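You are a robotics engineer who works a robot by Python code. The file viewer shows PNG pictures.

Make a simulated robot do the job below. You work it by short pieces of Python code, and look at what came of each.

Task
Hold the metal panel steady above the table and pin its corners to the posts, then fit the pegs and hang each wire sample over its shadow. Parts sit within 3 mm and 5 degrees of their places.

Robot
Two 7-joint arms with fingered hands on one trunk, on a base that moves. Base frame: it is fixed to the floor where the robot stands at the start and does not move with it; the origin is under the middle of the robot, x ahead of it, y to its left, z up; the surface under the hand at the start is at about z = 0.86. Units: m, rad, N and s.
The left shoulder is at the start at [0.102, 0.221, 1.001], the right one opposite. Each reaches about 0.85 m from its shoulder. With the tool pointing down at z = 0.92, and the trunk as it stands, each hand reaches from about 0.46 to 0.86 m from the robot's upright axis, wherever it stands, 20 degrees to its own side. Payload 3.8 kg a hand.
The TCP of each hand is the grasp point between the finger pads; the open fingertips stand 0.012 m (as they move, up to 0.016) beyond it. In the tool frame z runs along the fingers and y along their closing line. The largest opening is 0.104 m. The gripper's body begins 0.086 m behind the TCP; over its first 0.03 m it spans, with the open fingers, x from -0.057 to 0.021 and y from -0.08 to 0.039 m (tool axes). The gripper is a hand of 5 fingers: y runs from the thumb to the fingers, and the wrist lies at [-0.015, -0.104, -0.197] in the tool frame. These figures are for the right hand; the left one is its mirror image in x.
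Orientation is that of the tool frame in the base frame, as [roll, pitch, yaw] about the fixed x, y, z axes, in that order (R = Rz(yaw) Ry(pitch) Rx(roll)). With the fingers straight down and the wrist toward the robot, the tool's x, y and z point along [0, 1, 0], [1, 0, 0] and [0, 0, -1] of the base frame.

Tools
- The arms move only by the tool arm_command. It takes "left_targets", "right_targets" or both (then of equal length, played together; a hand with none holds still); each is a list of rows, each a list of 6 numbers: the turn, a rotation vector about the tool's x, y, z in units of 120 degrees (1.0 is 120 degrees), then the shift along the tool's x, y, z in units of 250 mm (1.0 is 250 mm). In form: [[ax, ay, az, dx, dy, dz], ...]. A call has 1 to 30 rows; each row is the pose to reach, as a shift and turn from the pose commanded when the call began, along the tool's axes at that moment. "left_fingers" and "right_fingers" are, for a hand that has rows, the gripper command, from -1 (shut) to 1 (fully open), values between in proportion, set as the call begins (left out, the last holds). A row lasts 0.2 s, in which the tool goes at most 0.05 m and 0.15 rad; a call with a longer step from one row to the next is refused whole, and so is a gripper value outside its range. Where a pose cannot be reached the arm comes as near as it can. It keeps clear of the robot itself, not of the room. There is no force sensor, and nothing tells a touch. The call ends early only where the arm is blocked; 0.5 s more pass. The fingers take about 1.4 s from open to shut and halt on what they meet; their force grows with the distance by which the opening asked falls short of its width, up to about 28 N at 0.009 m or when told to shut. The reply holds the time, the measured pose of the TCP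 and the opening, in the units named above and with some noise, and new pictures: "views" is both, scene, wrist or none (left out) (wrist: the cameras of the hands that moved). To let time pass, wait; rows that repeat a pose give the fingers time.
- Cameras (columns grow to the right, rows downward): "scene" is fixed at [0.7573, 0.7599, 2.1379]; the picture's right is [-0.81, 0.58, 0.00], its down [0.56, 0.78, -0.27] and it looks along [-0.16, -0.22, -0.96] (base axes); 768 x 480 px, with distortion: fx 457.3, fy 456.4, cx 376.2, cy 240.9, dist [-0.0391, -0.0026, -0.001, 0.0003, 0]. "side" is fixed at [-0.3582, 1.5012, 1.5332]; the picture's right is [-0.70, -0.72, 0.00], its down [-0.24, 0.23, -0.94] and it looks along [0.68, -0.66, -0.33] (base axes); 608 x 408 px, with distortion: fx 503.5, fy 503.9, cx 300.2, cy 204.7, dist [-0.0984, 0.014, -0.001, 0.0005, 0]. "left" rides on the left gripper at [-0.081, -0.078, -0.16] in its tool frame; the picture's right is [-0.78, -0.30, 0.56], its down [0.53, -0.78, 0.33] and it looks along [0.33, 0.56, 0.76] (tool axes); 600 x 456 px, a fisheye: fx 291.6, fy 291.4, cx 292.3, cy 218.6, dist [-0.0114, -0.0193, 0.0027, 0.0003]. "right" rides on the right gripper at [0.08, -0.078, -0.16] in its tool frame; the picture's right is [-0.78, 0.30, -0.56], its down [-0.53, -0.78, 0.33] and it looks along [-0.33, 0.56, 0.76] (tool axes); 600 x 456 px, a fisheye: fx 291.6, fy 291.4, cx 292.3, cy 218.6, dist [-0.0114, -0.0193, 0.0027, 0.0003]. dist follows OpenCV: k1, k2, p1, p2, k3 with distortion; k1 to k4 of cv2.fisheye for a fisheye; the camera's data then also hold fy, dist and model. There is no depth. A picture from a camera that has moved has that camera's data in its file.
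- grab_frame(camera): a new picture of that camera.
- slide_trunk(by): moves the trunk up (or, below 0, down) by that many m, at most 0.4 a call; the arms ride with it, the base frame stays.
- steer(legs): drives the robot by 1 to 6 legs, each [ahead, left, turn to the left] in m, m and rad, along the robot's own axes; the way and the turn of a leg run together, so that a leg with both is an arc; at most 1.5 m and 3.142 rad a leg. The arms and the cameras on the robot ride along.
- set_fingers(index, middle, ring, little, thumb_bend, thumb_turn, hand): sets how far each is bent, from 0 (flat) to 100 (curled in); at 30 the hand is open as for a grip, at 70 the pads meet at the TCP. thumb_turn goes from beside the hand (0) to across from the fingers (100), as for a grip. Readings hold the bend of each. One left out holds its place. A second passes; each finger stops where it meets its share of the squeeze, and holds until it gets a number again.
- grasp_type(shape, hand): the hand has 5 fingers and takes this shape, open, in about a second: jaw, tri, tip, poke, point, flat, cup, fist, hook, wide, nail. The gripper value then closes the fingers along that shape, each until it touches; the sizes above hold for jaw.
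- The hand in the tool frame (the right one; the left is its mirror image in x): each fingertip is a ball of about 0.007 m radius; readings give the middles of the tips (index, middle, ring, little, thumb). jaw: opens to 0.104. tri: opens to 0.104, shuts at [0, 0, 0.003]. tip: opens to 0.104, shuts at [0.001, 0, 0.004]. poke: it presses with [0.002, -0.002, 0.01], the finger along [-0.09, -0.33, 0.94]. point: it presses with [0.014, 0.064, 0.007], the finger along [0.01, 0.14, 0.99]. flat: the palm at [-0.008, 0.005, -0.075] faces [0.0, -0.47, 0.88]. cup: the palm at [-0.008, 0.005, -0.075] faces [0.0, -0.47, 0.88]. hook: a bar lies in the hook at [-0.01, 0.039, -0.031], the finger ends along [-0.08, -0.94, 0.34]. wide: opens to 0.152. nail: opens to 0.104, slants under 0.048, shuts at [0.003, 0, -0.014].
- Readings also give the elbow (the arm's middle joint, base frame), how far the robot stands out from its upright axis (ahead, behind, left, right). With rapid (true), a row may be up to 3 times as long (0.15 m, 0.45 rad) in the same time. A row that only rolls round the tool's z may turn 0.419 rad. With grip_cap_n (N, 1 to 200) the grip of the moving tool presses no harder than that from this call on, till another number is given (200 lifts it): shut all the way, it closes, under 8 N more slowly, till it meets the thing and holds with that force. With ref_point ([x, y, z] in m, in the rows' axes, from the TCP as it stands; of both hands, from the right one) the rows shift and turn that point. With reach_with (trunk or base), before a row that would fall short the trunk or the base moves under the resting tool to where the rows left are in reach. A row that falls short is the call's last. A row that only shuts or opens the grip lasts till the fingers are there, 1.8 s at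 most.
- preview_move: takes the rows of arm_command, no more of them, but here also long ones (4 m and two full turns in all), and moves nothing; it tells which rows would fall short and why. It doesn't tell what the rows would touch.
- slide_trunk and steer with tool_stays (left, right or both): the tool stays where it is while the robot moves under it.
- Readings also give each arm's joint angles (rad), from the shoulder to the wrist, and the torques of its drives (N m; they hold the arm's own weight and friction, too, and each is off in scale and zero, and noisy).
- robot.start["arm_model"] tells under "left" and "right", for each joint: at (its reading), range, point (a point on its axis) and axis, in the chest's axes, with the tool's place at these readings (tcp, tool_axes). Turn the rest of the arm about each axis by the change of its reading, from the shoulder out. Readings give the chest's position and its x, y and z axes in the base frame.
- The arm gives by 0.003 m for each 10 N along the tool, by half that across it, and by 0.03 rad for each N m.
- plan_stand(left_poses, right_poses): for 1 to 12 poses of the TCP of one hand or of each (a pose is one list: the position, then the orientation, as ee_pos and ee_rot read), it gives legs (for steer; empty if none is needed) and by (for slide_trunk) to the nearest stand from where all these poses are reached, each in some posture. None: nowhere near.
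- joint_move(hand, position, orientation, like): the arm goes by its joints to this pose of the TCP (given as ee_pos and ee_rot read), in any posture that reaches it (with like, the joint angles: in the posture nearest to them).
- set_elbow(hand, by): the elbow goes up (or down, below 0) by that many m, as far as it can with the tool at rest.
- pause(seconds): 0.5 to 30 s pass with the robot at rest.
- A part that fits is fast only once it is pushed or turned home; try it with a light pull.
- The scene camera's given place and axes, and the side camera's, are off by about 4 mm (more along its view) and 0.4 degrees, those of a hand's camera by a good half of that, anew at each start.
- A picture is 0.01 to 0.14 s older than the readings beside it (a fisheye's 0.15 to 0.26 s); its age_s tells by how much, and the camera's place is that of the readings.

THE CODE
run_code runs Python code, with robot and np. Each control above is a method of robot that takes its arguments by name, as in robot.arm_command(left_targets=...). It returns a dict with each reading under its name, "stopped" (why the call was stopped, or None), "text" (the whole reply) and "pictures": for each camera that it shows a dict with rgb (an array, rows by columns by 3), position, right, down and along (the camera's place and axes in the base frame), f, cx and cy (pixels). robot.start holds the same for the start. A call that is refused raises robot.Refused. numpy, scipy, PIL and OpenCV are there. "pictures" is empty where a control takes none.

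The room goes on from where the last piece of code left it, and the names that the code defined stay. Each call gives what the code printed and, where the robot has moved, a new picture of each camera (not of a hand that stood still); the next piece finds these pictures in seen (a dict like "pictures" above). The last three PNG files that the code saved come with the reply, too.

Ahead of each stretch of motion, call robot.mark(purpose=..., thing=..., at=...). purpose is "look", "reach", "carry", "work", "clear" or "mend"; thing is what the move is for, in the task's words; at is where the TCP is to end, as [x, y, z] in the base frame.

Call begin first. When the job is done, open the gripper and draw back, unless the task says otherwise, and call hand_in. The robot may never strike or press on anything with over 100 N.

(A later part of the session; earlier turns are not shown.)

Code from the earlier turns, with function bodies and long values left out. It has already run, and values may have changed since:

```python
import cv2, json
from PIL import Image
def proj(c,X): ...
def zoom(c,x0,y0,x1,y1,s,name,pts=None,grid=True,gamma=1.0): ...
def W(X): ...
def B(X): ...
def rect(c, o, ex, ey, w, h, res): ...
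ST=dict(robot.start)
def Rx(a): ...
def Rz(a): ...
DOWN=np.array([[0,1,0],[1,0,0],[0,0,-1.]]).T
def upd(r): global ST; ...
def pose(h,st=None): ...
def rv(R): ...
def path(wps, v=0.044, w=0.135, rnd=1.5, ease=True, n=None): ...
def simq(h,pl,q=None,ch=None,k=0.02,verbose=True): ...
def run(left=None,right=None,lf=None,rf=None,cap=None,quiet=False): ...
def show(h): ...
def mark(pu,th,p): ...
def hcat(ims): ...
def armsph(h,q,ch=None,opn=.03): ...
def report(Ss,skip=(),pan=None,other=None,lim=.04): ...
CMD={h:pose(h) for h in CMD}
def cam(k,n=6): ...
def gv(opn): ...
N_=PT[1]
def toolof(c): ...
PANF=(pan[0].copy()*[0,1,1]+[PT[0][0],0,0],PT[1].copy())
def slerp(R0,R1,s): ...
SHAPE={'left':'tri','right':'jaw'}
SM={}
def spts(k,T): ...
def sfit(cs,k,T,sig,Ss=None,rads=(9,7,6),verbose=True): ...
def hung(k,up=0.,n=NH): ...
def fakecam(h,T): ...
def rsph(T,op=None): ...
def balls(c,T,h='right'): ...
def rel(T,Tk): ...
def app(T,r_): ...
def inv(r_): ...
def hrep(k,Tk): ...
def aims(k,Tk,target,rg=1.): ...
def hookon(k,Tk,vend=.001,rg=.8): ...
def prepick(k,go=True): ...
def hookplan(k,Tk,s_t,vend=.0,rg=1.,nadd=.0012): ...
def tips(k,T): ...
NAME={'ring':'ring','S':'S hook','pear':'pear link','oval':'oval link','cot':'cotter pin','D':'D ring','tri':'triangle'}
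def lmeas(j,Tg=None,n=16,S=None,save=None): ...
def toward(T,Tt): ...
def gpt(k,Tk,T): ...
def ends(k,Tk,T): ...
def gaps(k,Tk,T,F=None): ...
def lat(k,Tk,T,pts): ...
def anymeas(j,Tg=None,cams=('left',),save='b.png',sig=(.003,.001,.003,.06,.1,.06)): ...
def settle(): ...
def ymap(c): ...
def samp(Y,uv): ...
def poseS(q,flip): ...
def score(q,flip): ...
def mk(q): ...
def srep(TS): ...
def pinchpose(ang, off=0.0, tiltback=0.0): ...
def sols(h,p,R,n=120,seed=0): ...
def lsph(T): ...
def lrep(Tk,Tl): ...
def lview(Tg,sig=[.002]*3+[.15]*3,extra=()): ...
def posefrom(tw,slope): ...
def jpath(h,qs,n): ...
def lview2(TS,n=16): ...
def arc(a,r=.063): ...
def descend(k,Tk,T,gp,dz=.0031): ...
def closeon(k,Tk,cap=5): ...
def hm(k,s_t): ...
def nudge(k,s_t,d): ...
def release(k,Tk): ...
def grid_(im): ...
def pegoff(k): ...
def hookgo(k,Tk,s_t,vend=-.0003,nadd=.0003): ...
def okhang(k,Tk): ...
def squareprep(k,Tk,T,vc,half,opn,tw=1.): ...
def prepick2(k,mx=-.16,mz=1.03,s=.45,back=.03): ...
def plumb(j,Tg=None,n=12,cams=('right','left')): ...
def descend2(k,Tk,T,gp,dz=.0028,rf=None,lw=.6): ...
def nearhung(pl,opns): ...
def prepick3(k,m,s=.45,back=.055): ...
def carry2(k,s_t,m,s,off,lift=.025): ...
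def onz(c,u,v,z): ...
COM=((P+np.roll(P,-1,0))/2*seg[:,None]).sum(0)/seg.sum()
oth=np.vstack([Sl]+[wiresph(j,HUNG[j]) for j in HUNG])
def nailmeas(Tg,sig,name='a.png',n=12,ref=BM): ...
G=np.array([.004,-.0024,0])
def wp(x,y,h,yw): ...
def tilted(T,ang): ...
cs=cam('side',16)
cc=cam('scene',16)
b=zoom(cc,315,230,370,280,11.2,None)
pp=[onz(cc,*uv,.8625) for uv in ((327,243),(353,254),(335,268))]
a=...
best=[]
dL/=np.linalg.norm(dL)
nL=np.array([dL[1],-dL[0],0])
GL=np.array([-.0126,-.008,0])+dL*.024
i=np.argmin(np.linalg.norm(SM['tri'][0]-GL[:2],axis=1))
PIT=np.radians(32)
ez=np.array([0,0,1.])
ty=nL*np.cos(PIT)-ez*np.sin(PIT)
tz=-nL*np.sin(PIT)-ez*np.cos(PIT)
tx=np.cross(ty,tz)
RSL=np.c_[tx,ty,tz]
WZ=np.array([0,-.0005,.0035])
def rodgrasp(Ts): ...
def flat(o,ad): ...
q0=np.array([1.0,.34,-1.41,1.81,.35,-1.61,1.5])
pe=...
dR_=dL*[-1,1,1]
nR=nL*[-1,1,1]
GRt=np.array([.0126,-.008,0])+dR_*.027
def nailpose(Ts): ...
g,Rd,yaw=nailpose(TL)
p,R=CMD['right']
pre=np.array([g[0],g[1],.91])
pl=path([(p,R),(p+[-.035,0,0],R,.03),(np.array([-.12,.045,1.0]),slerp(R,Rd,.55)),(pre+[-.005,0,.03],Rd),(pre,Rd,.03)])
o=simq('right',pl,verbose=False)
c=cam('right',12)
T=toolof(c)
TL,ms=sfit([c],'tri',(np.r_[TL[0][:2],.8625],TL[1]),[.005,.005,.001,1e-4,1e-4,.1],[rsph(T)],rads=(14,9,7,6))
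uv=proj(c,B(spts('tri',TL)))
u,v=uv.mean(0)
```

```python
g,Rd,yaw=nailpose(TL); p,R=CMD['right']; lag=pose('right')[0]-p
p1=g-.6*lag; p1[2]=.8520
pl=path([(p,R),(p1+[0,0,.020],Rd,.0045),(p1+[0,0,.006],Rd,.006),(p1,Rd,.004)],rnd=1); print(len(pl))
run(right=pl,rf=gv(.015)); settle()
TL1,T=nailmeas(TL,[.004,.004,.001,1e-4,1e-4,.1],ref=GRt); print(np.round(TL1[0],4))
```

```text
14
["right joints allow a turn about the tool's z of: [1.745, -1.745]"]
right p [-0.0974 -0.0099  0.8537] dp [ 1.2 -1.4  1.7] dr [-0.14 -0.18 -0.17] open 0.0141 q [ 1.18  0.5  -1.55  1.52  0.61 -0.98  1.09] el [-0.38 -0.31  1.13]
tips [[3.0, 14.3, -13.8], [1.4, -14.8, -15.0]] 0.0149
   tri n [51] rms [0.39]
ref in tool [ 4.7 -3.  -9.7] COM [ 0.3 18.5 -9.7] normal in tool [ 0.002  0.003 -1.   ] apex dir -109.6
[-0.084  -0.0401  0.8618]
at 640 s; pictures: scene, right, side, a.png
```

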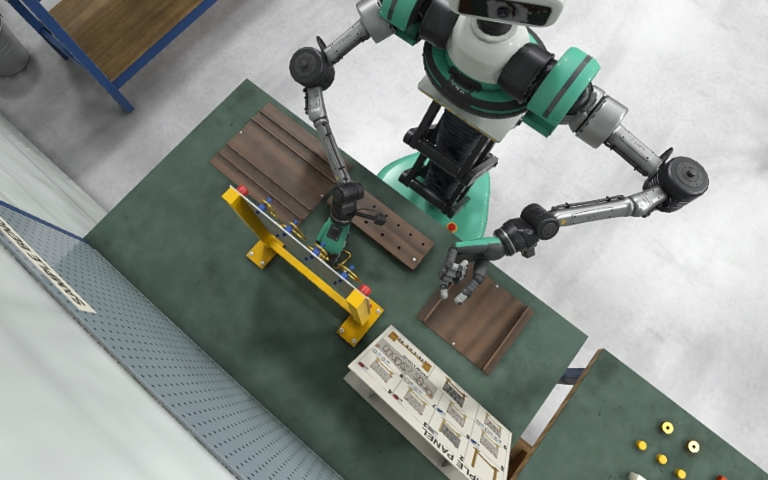

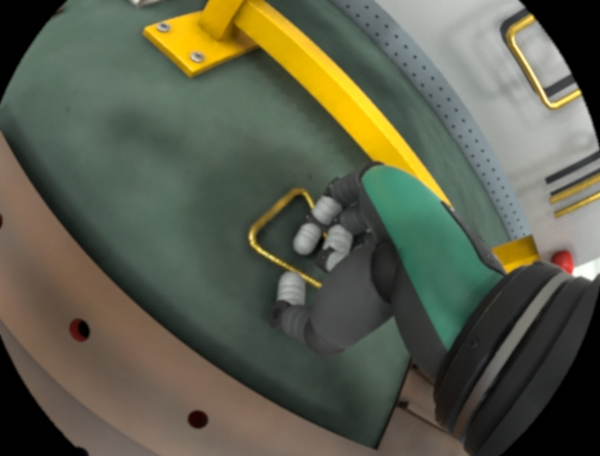

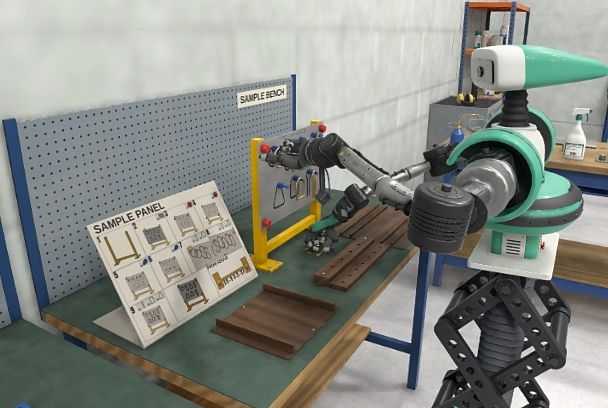

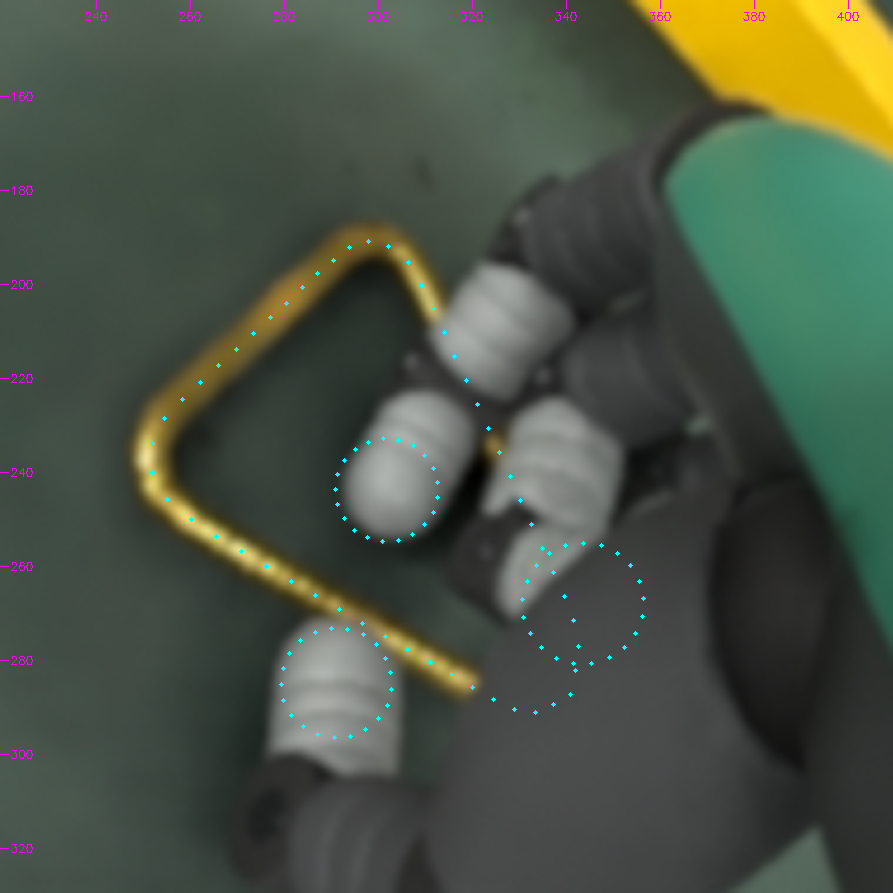

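```python
TL=TL1
p,R=CMD['right']; run(right=[(p+R@np.array([0,-.0005,.001]),R)],quiet=True)
run(right=[CMD['right']],rf=-1,cap=5); settle()
TL1,T=nailmeas(TL,[.004,.004,.003,.1,.1,.1],ref=GRt); s_n=rel(T,TL1)
assert ST['right_opening']<.003
p,R=CMD['right']; w0=p+R@G; y0=w0[1]
ws=[(p,R),(p+[0,0,.011],R,.006),wp(w0[0]-.004,y0,.028,yaw)+(.009,),wp(w0[0]-.020,y0,.042,yaw)+(.009,)]
pl=path(ws,w=.10,rnd=1.2)
mark('mend','wire sample (%s)'%NAME['tri'],wp(-.2135,y0,.031,40)[0])
run(right=pl); settle()
def tilted2(T,ang):
    Tq=app(T,s_n); b=Tq[0]+Tq[1]@GRt; Rr=T[1]@Rx(ang)@T[1].T@Tq[1]; return b-Rr@GRt,Rr
TL2,T=nailmeas(lambda T:tilted2(T,45),[.004,.004,.006,.25,.25,.15],ref=GRt,name='b.png')
print('lowest',np.round(spts('tri',TL2)[:,2].min(),4),'ends z',[np.round((TL2[0]+TL2[1]@np.array(a))[2],4) for a in ([0,.006,0],[.0275,-.0627,0])])
cs=cam('side',12); zoom(cs,290,205,370,270,12,'c.png')
```

```text
["right joints allow a turn about the tool's z of: [1.745, -1.745]"]
["right joints allow a turn about the tool's z of: [1.745, -1.745]"]
right p [-0.0978 -0.0073  0.8522] dp [1.3 1.3 1.2] dr [-0.   -0.27 -0.11] open 0.0071 q [ 1.17  0.5  -1.55  1.52  0.6  -0.98  1.09] el [-0.38 -0.31  1.13]
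tips [[3.7, 6.6, -13.3], [1.9, -9.4, -14.7]] 0.0004
   tri n [49] rms [0.26]
ref in tool [  5.4  -1.6 -10.8] COM [  0.9  19.9 -10.4] normal in tool [-0.005  0.014 -1.   ] apex dir -109.9
["right joints allow a turn about the tool's z of: [2.094, -2.094]"]
right p [-0.1192 -0.0087  0.8934] dp [-0.1 -0.1 -1.7] dr [-0.03 -0.16 -0.11] open 0.0 q [ 1.22  0.57 -1.53  1.69  0.64 -1.09  1.12] el [-0.38 -0.32  1.15]
tips [[5.3, 4.7, -13.8], [3.9, -8.4, -16.2]] 0.0
   tri n [24] rms [0.1]
ref in tool [  6.4  -1.1 -10.8] COM [-0.8 13.3  4.2] normal in tool [ 0.034  0.728 -0.684] apex dir -108.2
lowest 0.8634 ends z [np.float64(0.9054), np.float64(0.8985)]
at 644 s; pictures: scene, right, side, a.png, b.png, c.png
```

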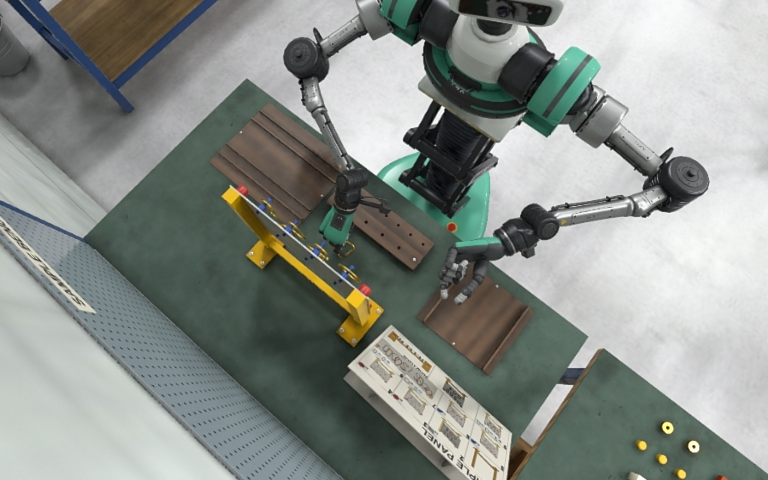

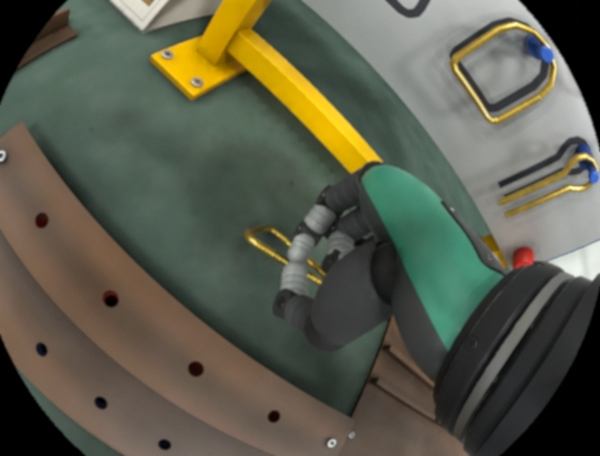

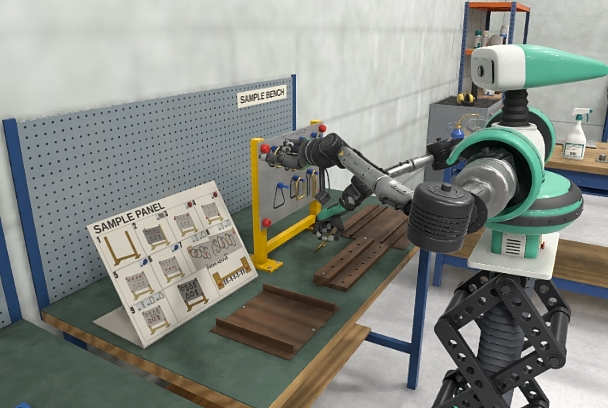

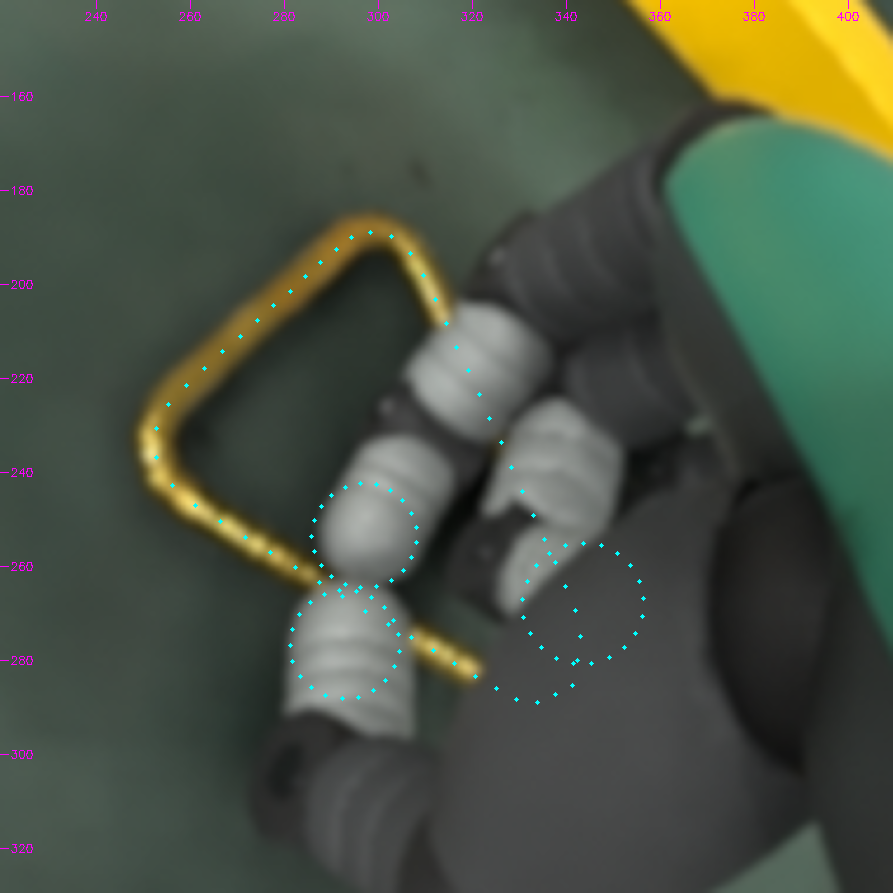

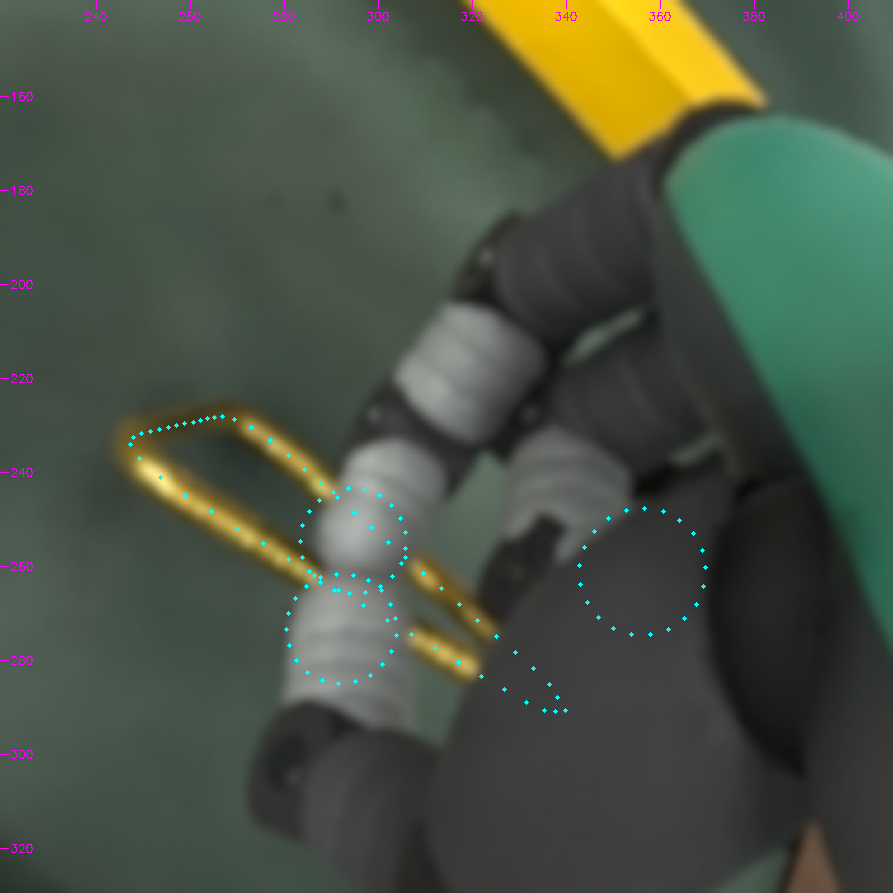

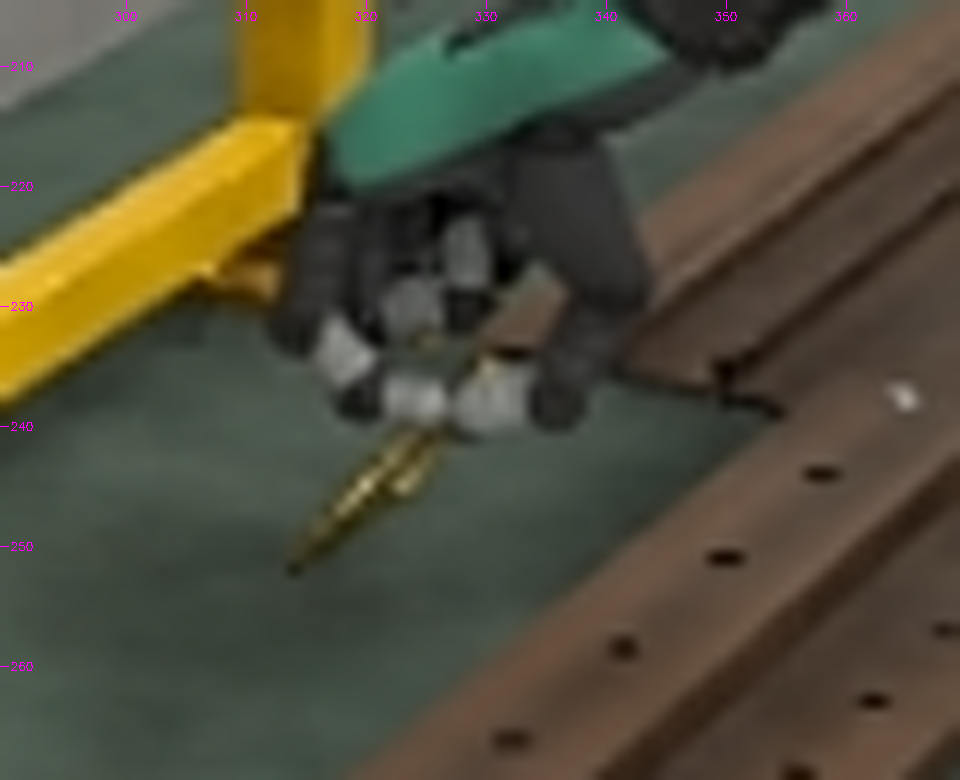

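```python
p,R=CMD['right']
ws=[(p,R),wp(-.15,y0+.003,.0445,6)+(.011,),wp(-.185,y0+.005,.0445,6)+(.011,),wp(-.205,y0+.006,.040,14)+(.008,),wp(-.2125,y0+.004,.0355,38)+(.008,)]
pl=path(ws,w=.085,rnd=1.5)
o=simq('right',pl,verbose=False); print(len(pl),o[:,12].min(),np.round(o[-1,:7],2))
run(right=pl); settle()
TL2,T=nailmeas(lambda T:tilted2(T,5),[.004,.004,.006,.25,.25,.15],ref=GRt)
print(np.round(TL2[0],4),'left side mid',np.round(TL2[0]+TL2[1]@GL,4),'COM',np.round(TL2[0]+TL2[1]@np.r_[COM,0],4),'apex dir',np.round(np.degrees(np.arctan2(TL2[1][1,1],TL2[1][0,1])),1))
cs=cam('side',12); zoom(cs,320,210,400,275,12,'b.png')
```

```text
15 0.5249354882052668 [ 1.12  0.76 -1.51  1.97  0.72 -0.93  0.72]
["right joints allow a turn about the tool's z of: [2.443, -3.316]"]
right p [-0.2086 -0.0028  0.8869] dp [-0.5  0.  -1.7] dr [ 0.11  0.13 -0.07] open 0.0 q [ 1.25  0.76 -1.65  1.96  0.73 -0.87  0.8 ] el [-0.41 -0.37  1.16]
tips [[5.1, 4.7, -14.9], [3.7, -7.9, -15.8]] 0.0
   tri n [42] rms [0.19]
ref in tool [ 5.6  1.  -8.7] COM [-4.5 19.9 -4.3] normal in tool [-0.094  0.182 -0.979] apex dir -126.0
[-0.1876 -0.0306  0.894 ] left side mid [-1.683e-01  4.000e-04  8.889e-01] COM [-0.1887  0.0058  0.893 ] apex dir -88.3
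at 648 s; pictures: scene, right, side, a.png, b.png
```

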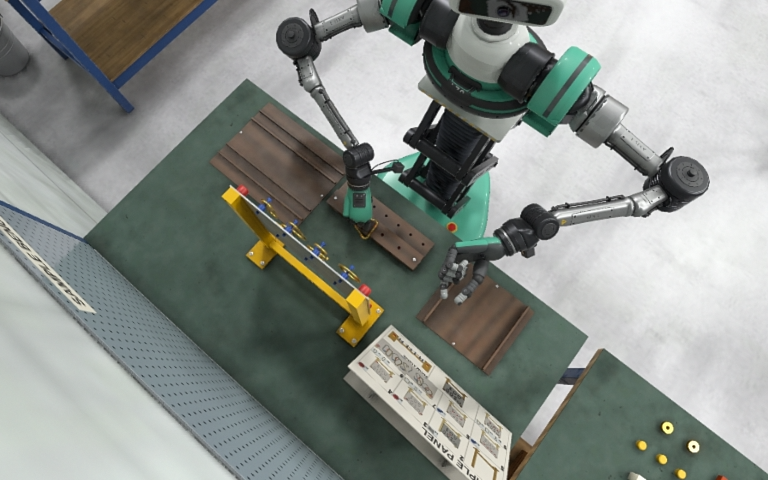

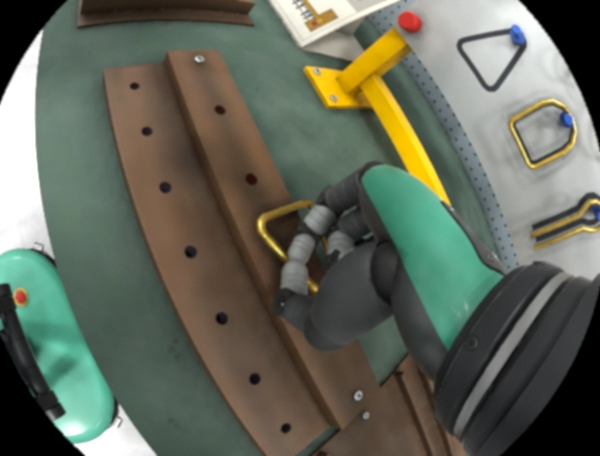

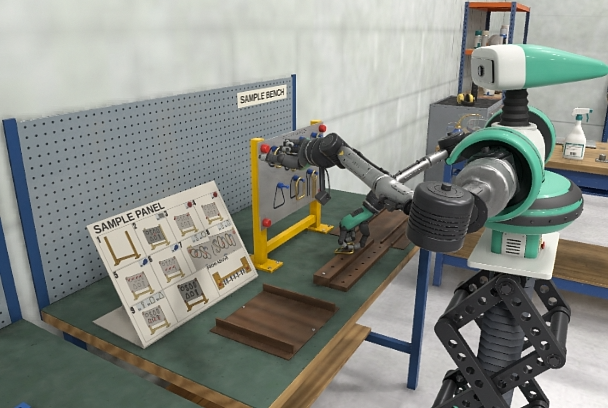

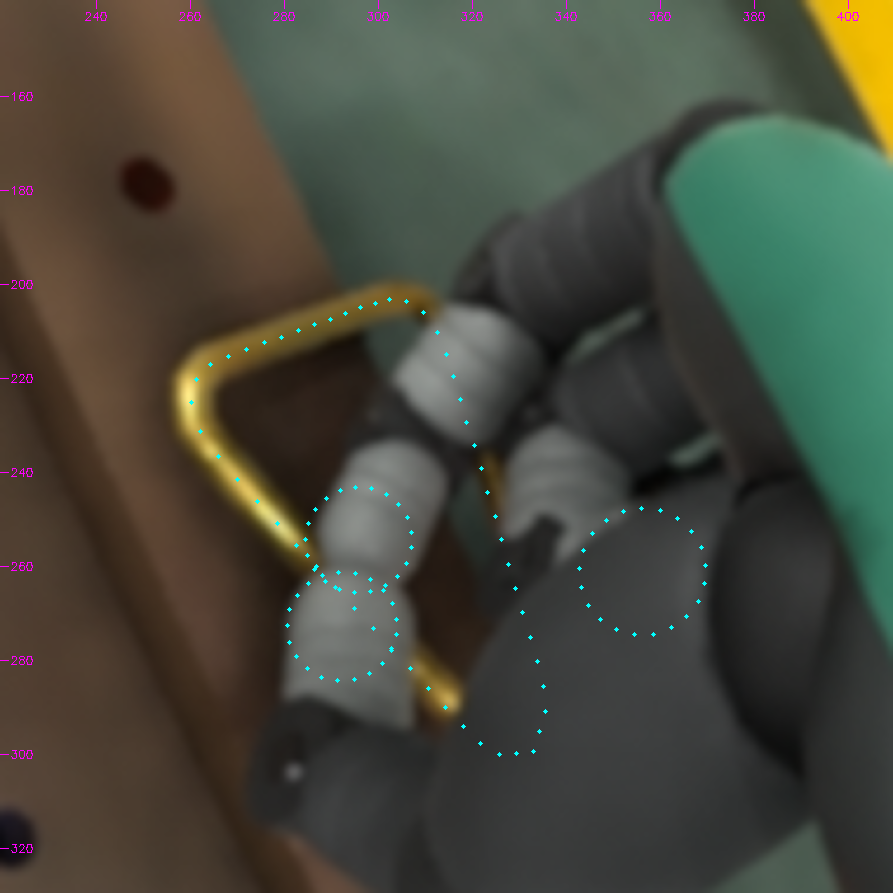

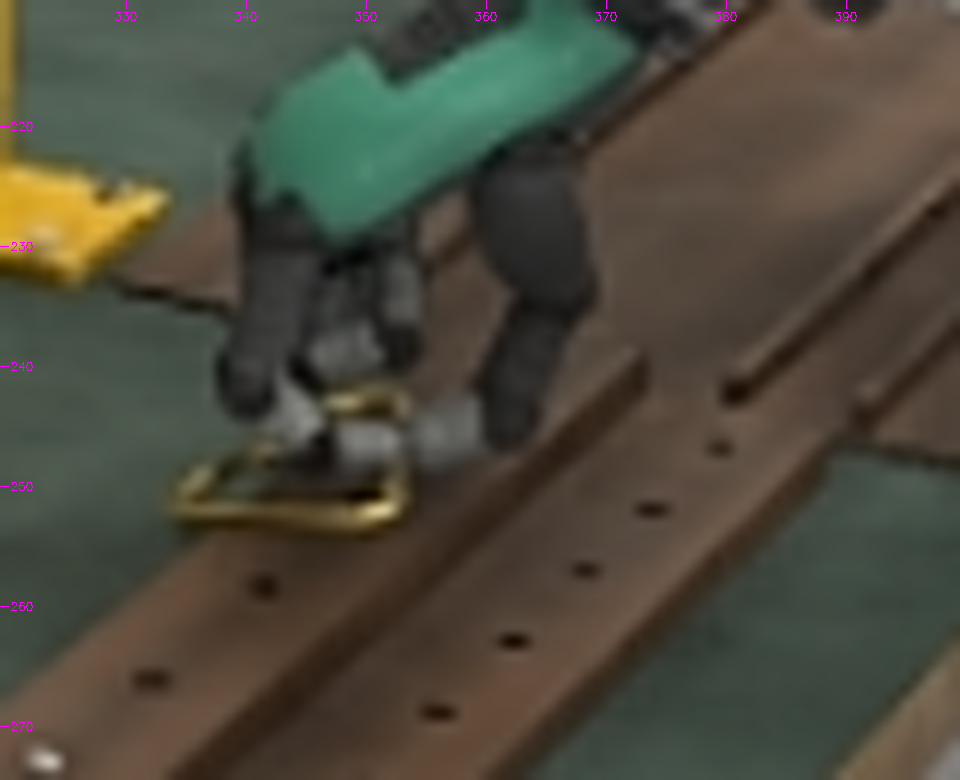

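```python
c=cam('right',8); print([np.round(onz(c,*uv,.89),4).tolist() for uv in ((265,146),(280,180),(297,212))])
p,R=CMD['right']; p1,R1=wp(-.2155,y0+.003,.0315,44)
run(right=path([(p,R),(p1+[0,0,.002],R1,.003),(p1,R1,.003)],rnd=1,w=.06),quiet=True)
run(right=[CMD['right']],rf=gv(.016),quiet=True); settle(); show('right')
Tg=flat([TL2[0][0]-.001,TL2[0][1],.8925],-84)
TL3,T=nailmeas(Tg,[.004,.004,.0003,1e-4,1e-4,.15],ref=GRt)
print(np.round(TL3[0],4),'left side mid',np.round(TL3[0]+TL3[1]@GL,4),'COM',np.round(TL3[0]+TL3[1]@np.r_[COM,0],4),'apex dir',np.round(np.degrees(np.arctan2(TL3[1][1,1],TL3[1][0,1])),1))
```

```text
[[-0.1785, 0.0854, 0.89], [-0.1799, 0.0563, 0.89], [-0.1787, 0.0299, 0.89]]
["right joints allow a turn about the tool's z of: [2.443, -3.316]"]
["right joints allow a turn about the tool's z of: [2.443, -3.316]"]
right p [-0.2108 -0.0041  0.8842] dp [ 0.2 -0.8 -0.4] dr [ 0.14  0.26 -0.06] open 0.0163 q [ 1.26  0.77 -1.67  1.95  0.81 -0.79  0.66] el [-0.41 -0.38  1.16]
tips [[2.7, 15.4, -14.6], [2.4, -16.2, -14.9]] 0.0163
   tri n [47] rms [0.48]
ref in tool [ 5.3 -0.7 -8. ] COM [-3.4 19.4 -8. ] normal in tool [ 0.003 -0.001 -1.   ] apex dir -121.3
[-0.1843 -0.0278  0.8925] left side mid [-0.1708  0.0066  0.8925] COM [-0.1922  0.0078  0.8925] apex dir -77.4
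at 651 s; pictures: scene, right, side, a.png
```

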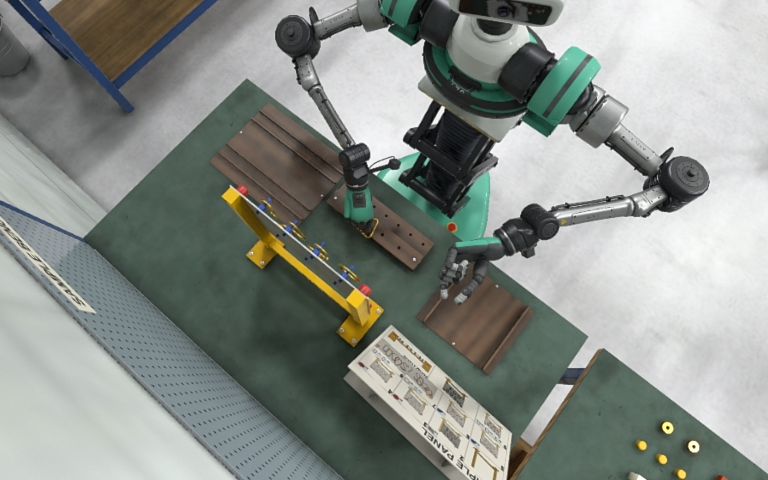

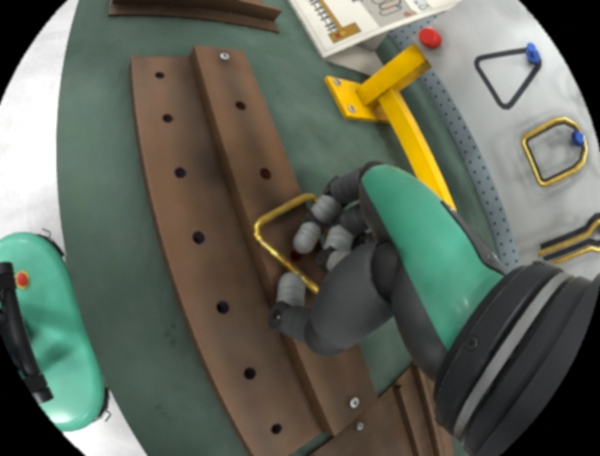

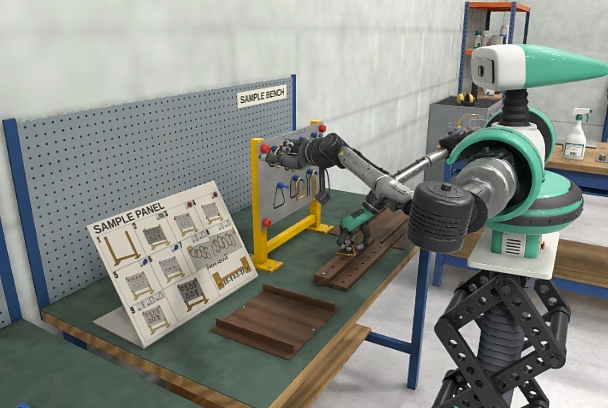

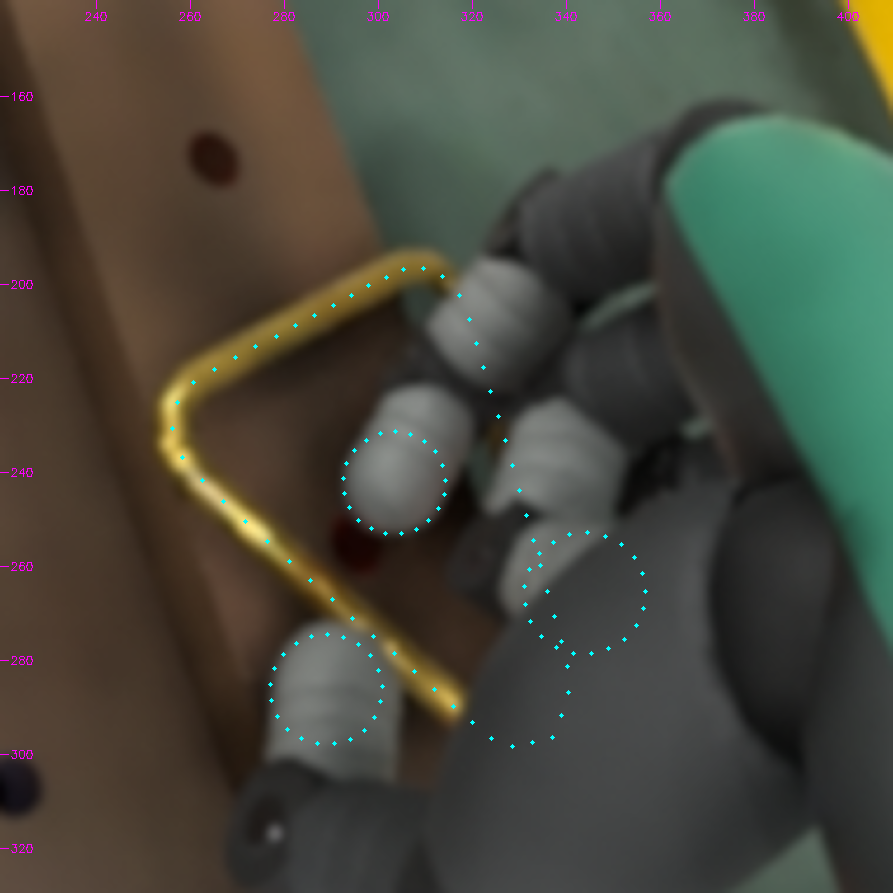

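```python
TS=TL3
p,R=CMD['right']; pg,Rg=rodgrasp(TS); pre=pg+[0,0,.04]
pl=path([(p,R),(p+[0,0,.02],R,.007),(pre+[-.005,0,.004],Rg),(pre,Rg,.01)],rnd=1.2)
o=simq('right',pl,verbose=False); print(len(pl),o[:,12].min(),np.round(o[-1,:7],2))
report([armsph('right',o[-1,:7],opn=.104)],pan=PANF,other=oth,lim=.05)
mark('reach','wire sample (%s)'%NAME['tri'],pg)
run(right=pl)
r=upd(robot.grasp_type(shape='tri',hand='right')); SHAPE['right']='tri'; settle()
def rodmeas(Tg,sig,name='a.png',n=12,box=(200,170,400,370),rads=(9,7,6)):
    ft=np.array(ST['right_fingertips']); print('tips',np.round(ft[[0,1,4]]*1e3,1).tolist(),ST['right_opening'])
    c=cam('right',n); T=toolof(c)
    Tq,ms=sfit([c],'tri',Tg(T) if callable(Tg) else Tg,sig,[rsph(T)],rads=rads)
    print('wire in tool',np.round(T[1].T@(Tq[0]+Tq[1]@GL-T[0])*1e3,1),'turn',np.round(np.degrees(rv(T[1].T@Tq[1]@RSL)),1))
    uv=proj(c,B(spts('tri',Tq))); zoom(c,*box,4.5,name,np.r_[uv[::2],balls(c,T)])
    return Tq,T,c
TS1,T,c=rodmeas(TS,[.004,.004,.002,1e-4,1e-4,.1]); print(np.round(TS1[0],4),np.round(np.degrees(np.arctan2(TS1[1][1,1],TS1[1][0,1])),1))
```

```text
13 0.48732481634475233 [ 1.34  0.38 -1.44  1.41  1.23 -1.52  1.15]
clear: {'table': (31, 0)}
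["right joints allow a turn about the tool's z of: [1.222, -1.92]"]
right p [-0.1706  0.0069  0.9346] dp [-2.1  0.6 -0.6] dr [-0.07 -0.1   0.16] open 0.0163 q [ 1.4   0.39 -1.52  1.42  1.29 -1.47  1.17] el [-0.35 -0.28  1.18]
tips [[7.8, 56.0, 4.0], [-9.1, 59.1, 3.7], [0.4, -59.0, 0.7]] 0.0965
   tri n [103] rms [0.52]
wire in tool [ 0.5 19.8 38.6] turn [ 0.1 -0.1 -0.4]
[-0.1839 -0.0272  0.8905] -77.0
at 659 s; pictures: scene, right, side, a.png
```

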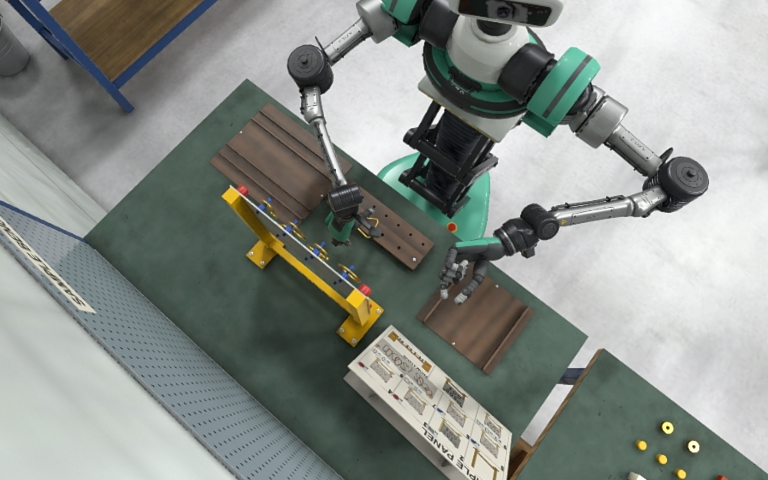

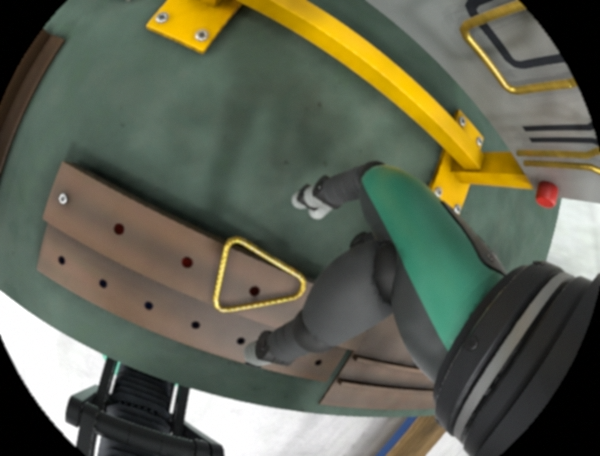

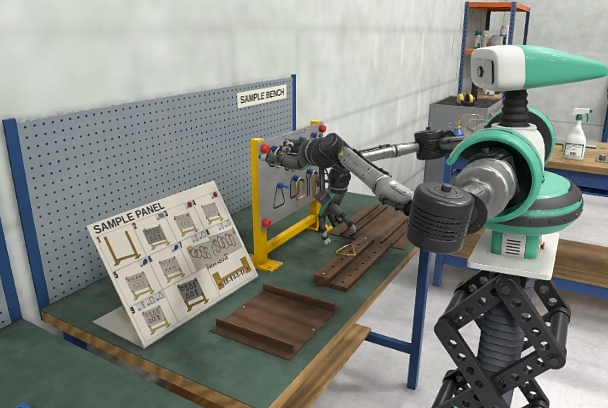

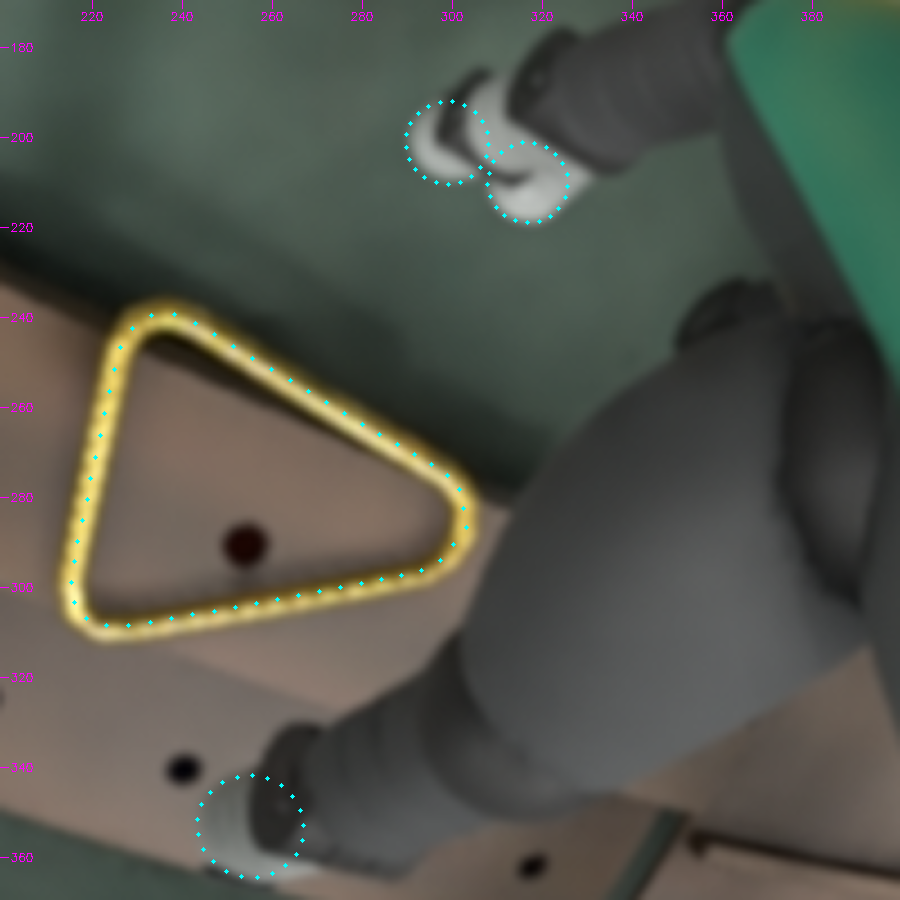

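```python
c=cam('right',16)
im=rect(c,[-.14,.07,.8905],[0,-1,0],[-1,0,0],.13,.11,.00015).copy()
for x in np.arange(-.24,-.139,.01):
    r_=int((-.14-x)/.00015); cv2.line(im,(0,r_),(30,r_),(255,0,255),1); cv2.putText(im,'%.2f'%x,(32,r_+4),0,.45,(255,0,255),1)
for y in np.arange(-.05,.07,.01):
    c_=int((.07-y)/.00015); cv2.line(im,(c_,0),(c_,20),(255,0,255),1); cv2.putText(im,'%.2f'%y,(c_-15,32),0,.4,(255,0,255),1)
Image.fromarray(im).save('a.png'); print(np.round(W(c['position']),3))
print(np.round(TS1[0]+TS1[1]@GL,4))
```

```text
[-0.139  0.082  1.109]
[-0.1706  0.0073  0.8905]
at 665 s; pictures: a.png
```

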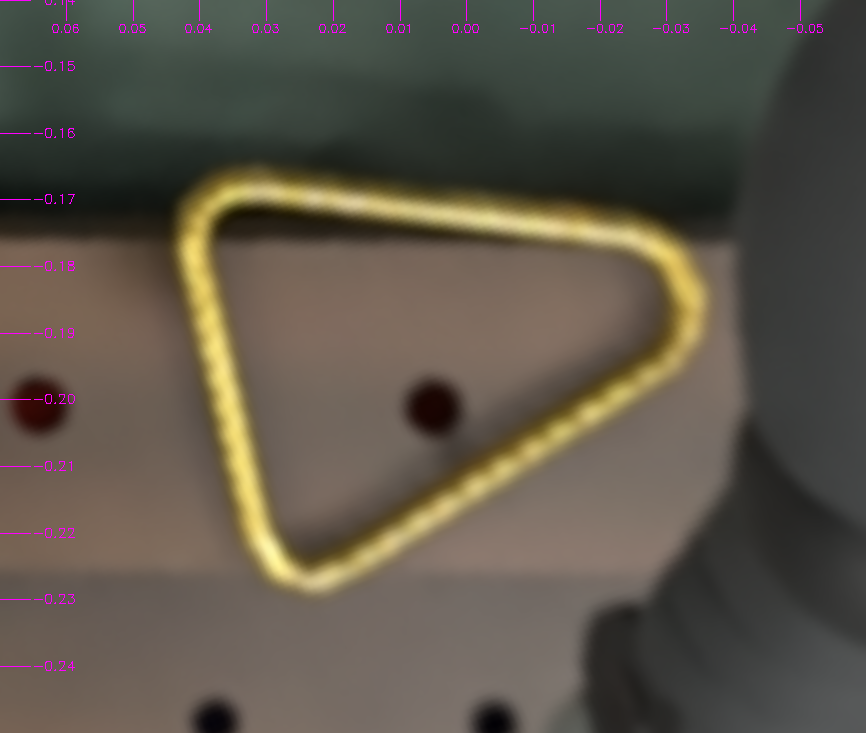

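```python
TS=(TS1[0]+[-.0005,0,0],TS1[1]); TS[0][2]=.8908
pg,Rg=rodgrasp(TS); p,R=CMD['right']; lag=pose('right')[0]-p; print(np.round(lag*1e3,1))
p1=pg-.4*lag*[1,1,0]+[0,0,.0006]
pl=path([(p,R),(p1+[0,0,.022],Rg,.003),(p1+[0,0,.006],Rg,.006),(p1,Rg,.004)],rnd=1); print(len(pl))
run(right=pl,rf=gv(.020)); settle()
TS1,T,c=rodmeas(TS,[.004,.004,.0003,1e-4,1e-4,.1]); print(np.round(TS1[0],4))
TS2,T,c=rodmeas(TS,[.004,.004,.004,1e-4,1e-4,.1]); print(np.round(TS2[0],4))
cs=cam('side',12); zoom(cs,315,215,385,275,13,'b.png')
```

```text
[-1.7  0.6 -0.9]
12
["right joints allow a turn about the tool's z of: [1.222, -1.745]"]
right p [-0.1686  0.0074  0.8931] dp [-0.5  0.5 -1. ] dr [-0.08 -0.22 -0.18] open 0.0187 q [ 1.35  0.37 -1.57  1.37  1.26 -1.39  1.16] el [-0.35 -0.27  1.17]
tips [[8.5, 17.2, 4.5], [-8.9, 16.9, 4.2], [-0.5, -18.1, 2.4]] 0.0187
   tri n [72] rms [0.43]
wire in tool [-1.5 -2.2  4.2] turn [0.1 0.2 0.1]
[-0.1856 -0.0285  0.8905]
tips [[8.5, 17.2, 4.5], [-8.9, 16.9, 4.2], [-0.5, -18.1, 2.4]] 0.0187
   tri n [72] rms [0.43]
wire in tool [-1.6 -2.1  4.5] turn [0.1 0.2 0.1]
[-0.1857 -0.0286  0.8901]
at 670 s; pictures: scene, right, side, a.png, b.png
```

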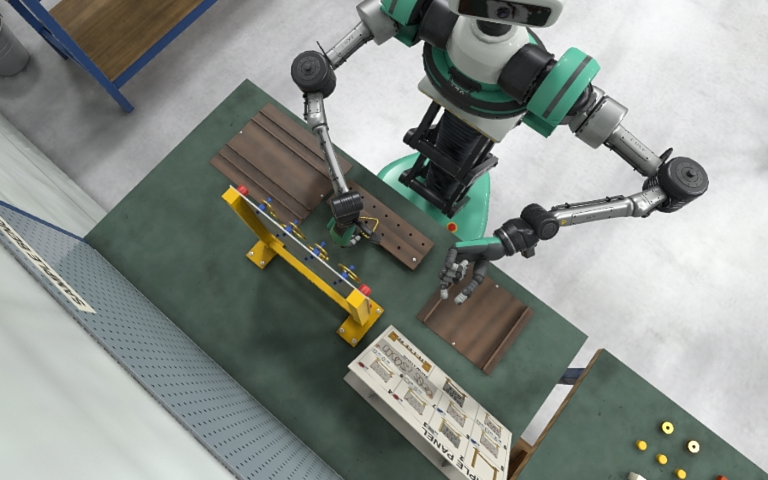

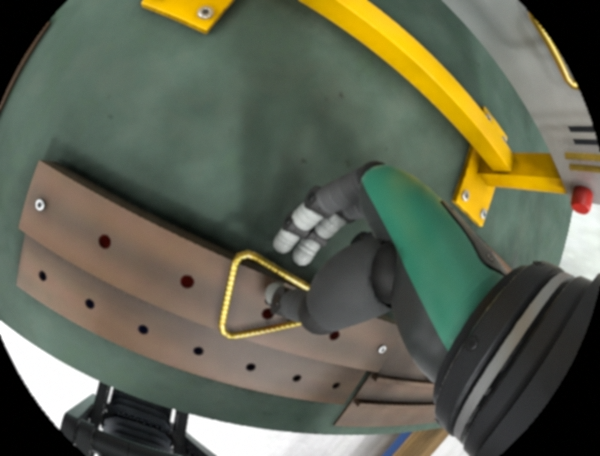

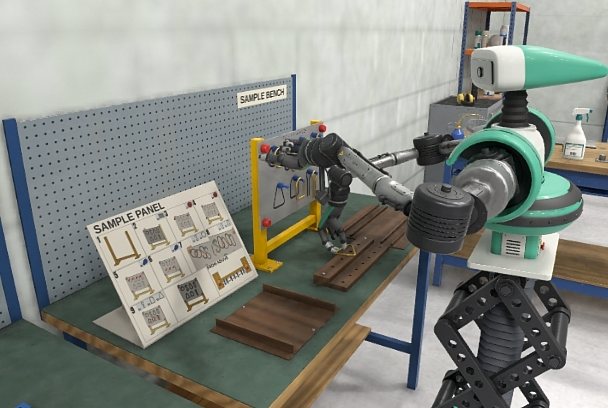

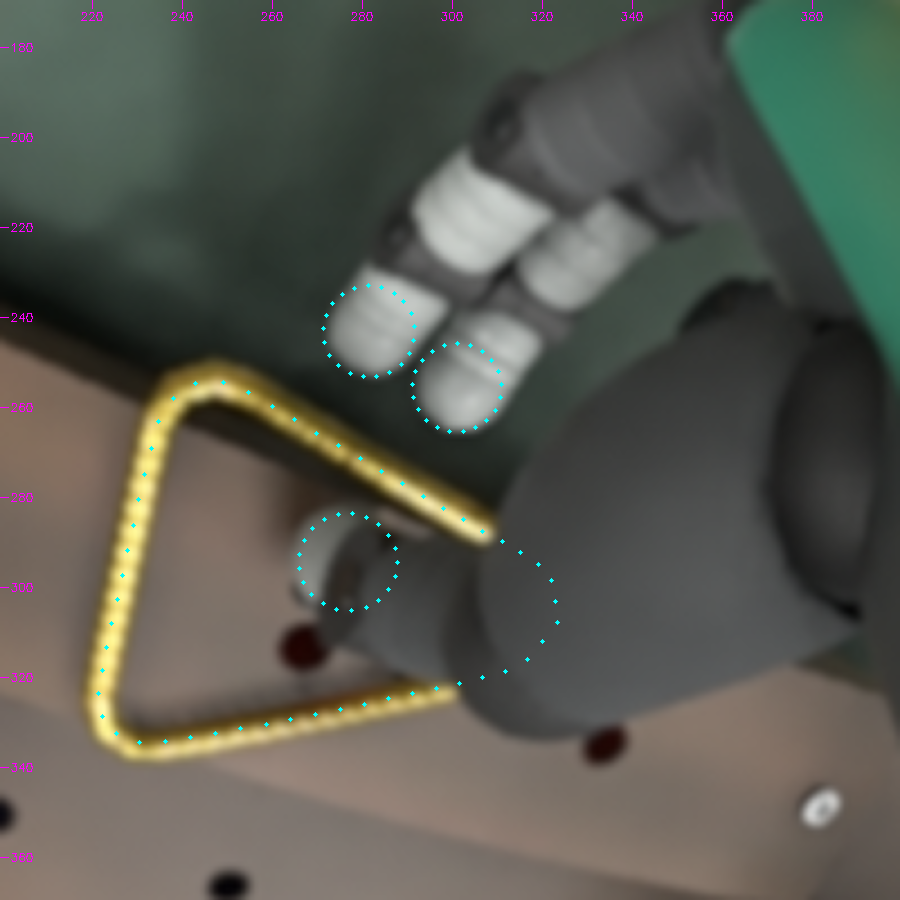

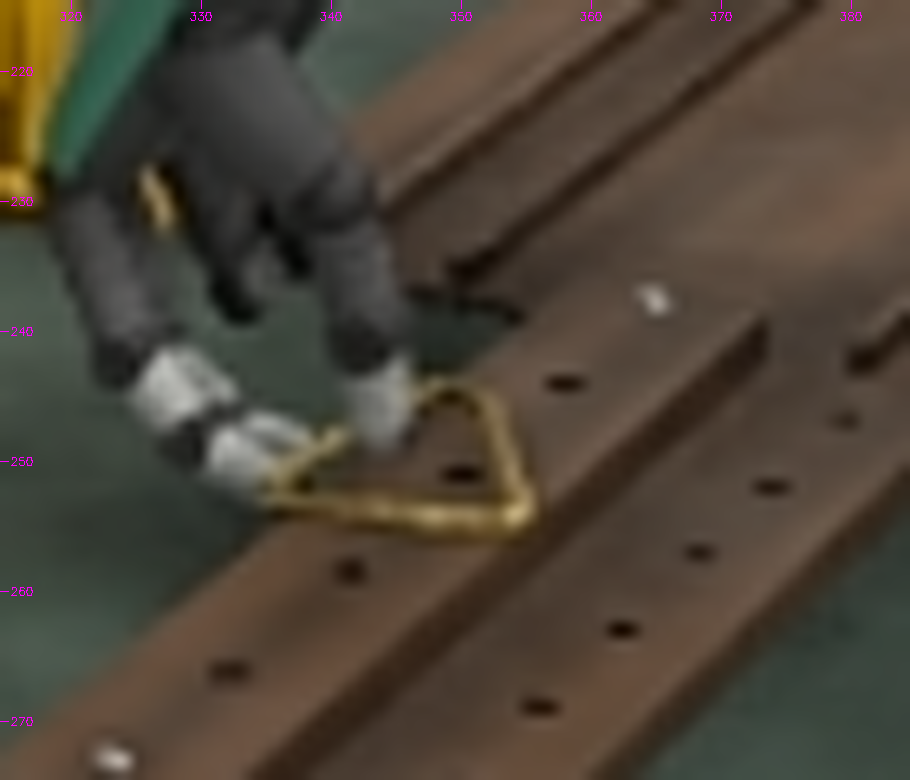

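```python
p,R=CMD['right']; run(right=[(p+R@np.array([-.0005,-.0016,.0009]),R)],quiet=True)
run(right=[CMD['right']],rf=-1,cap=8); settle(); show('right')
TS2,T,c=rodmeas(TS1,[.003,.003,.003,.08,.08,.08])
cs=cam('side',12); zoom(cs,315,215,385,275,13,'b.png')
```

```text
["right joints allow a turn about the tool's z of: [1.222, -1.745]"]
["right joints allow a turn about the tool's z of: [1.222, -1.745]"]
right p [-0.1695  0.0077  0.894 ] dp [ 0.5  1.2 -0.2] dr [-0.08 -0.22 -0.18] open 0.0 q [ 1.35  0.37 -1.57  1.38  1.25 -1.4   1.17] el [-0.35 -0.27  1.17]
right p [-0.1695  0.0076  0.8939] dp [ 0.5  1.1 -0.3] dr [-0.08 -0.22 -0.23] open 0.0005 q [ 1.35  0.37 -1.57  1.38  1.25 -1.4   1.17] el [-0.35 -0.27  1.17]
tips [[8.9, 7.1, 3.1], [-8.8, 7.1, 3.1], [-0.3, -7.9, 2.8]] 0.0005
   tri n [65] rms [0.25]
wire in tool [-2.2  0.3  4. ] turn [-0.3 -1.5 -1.4]
at 672 s; pictures: scene, right, side, a.png, b.png
```

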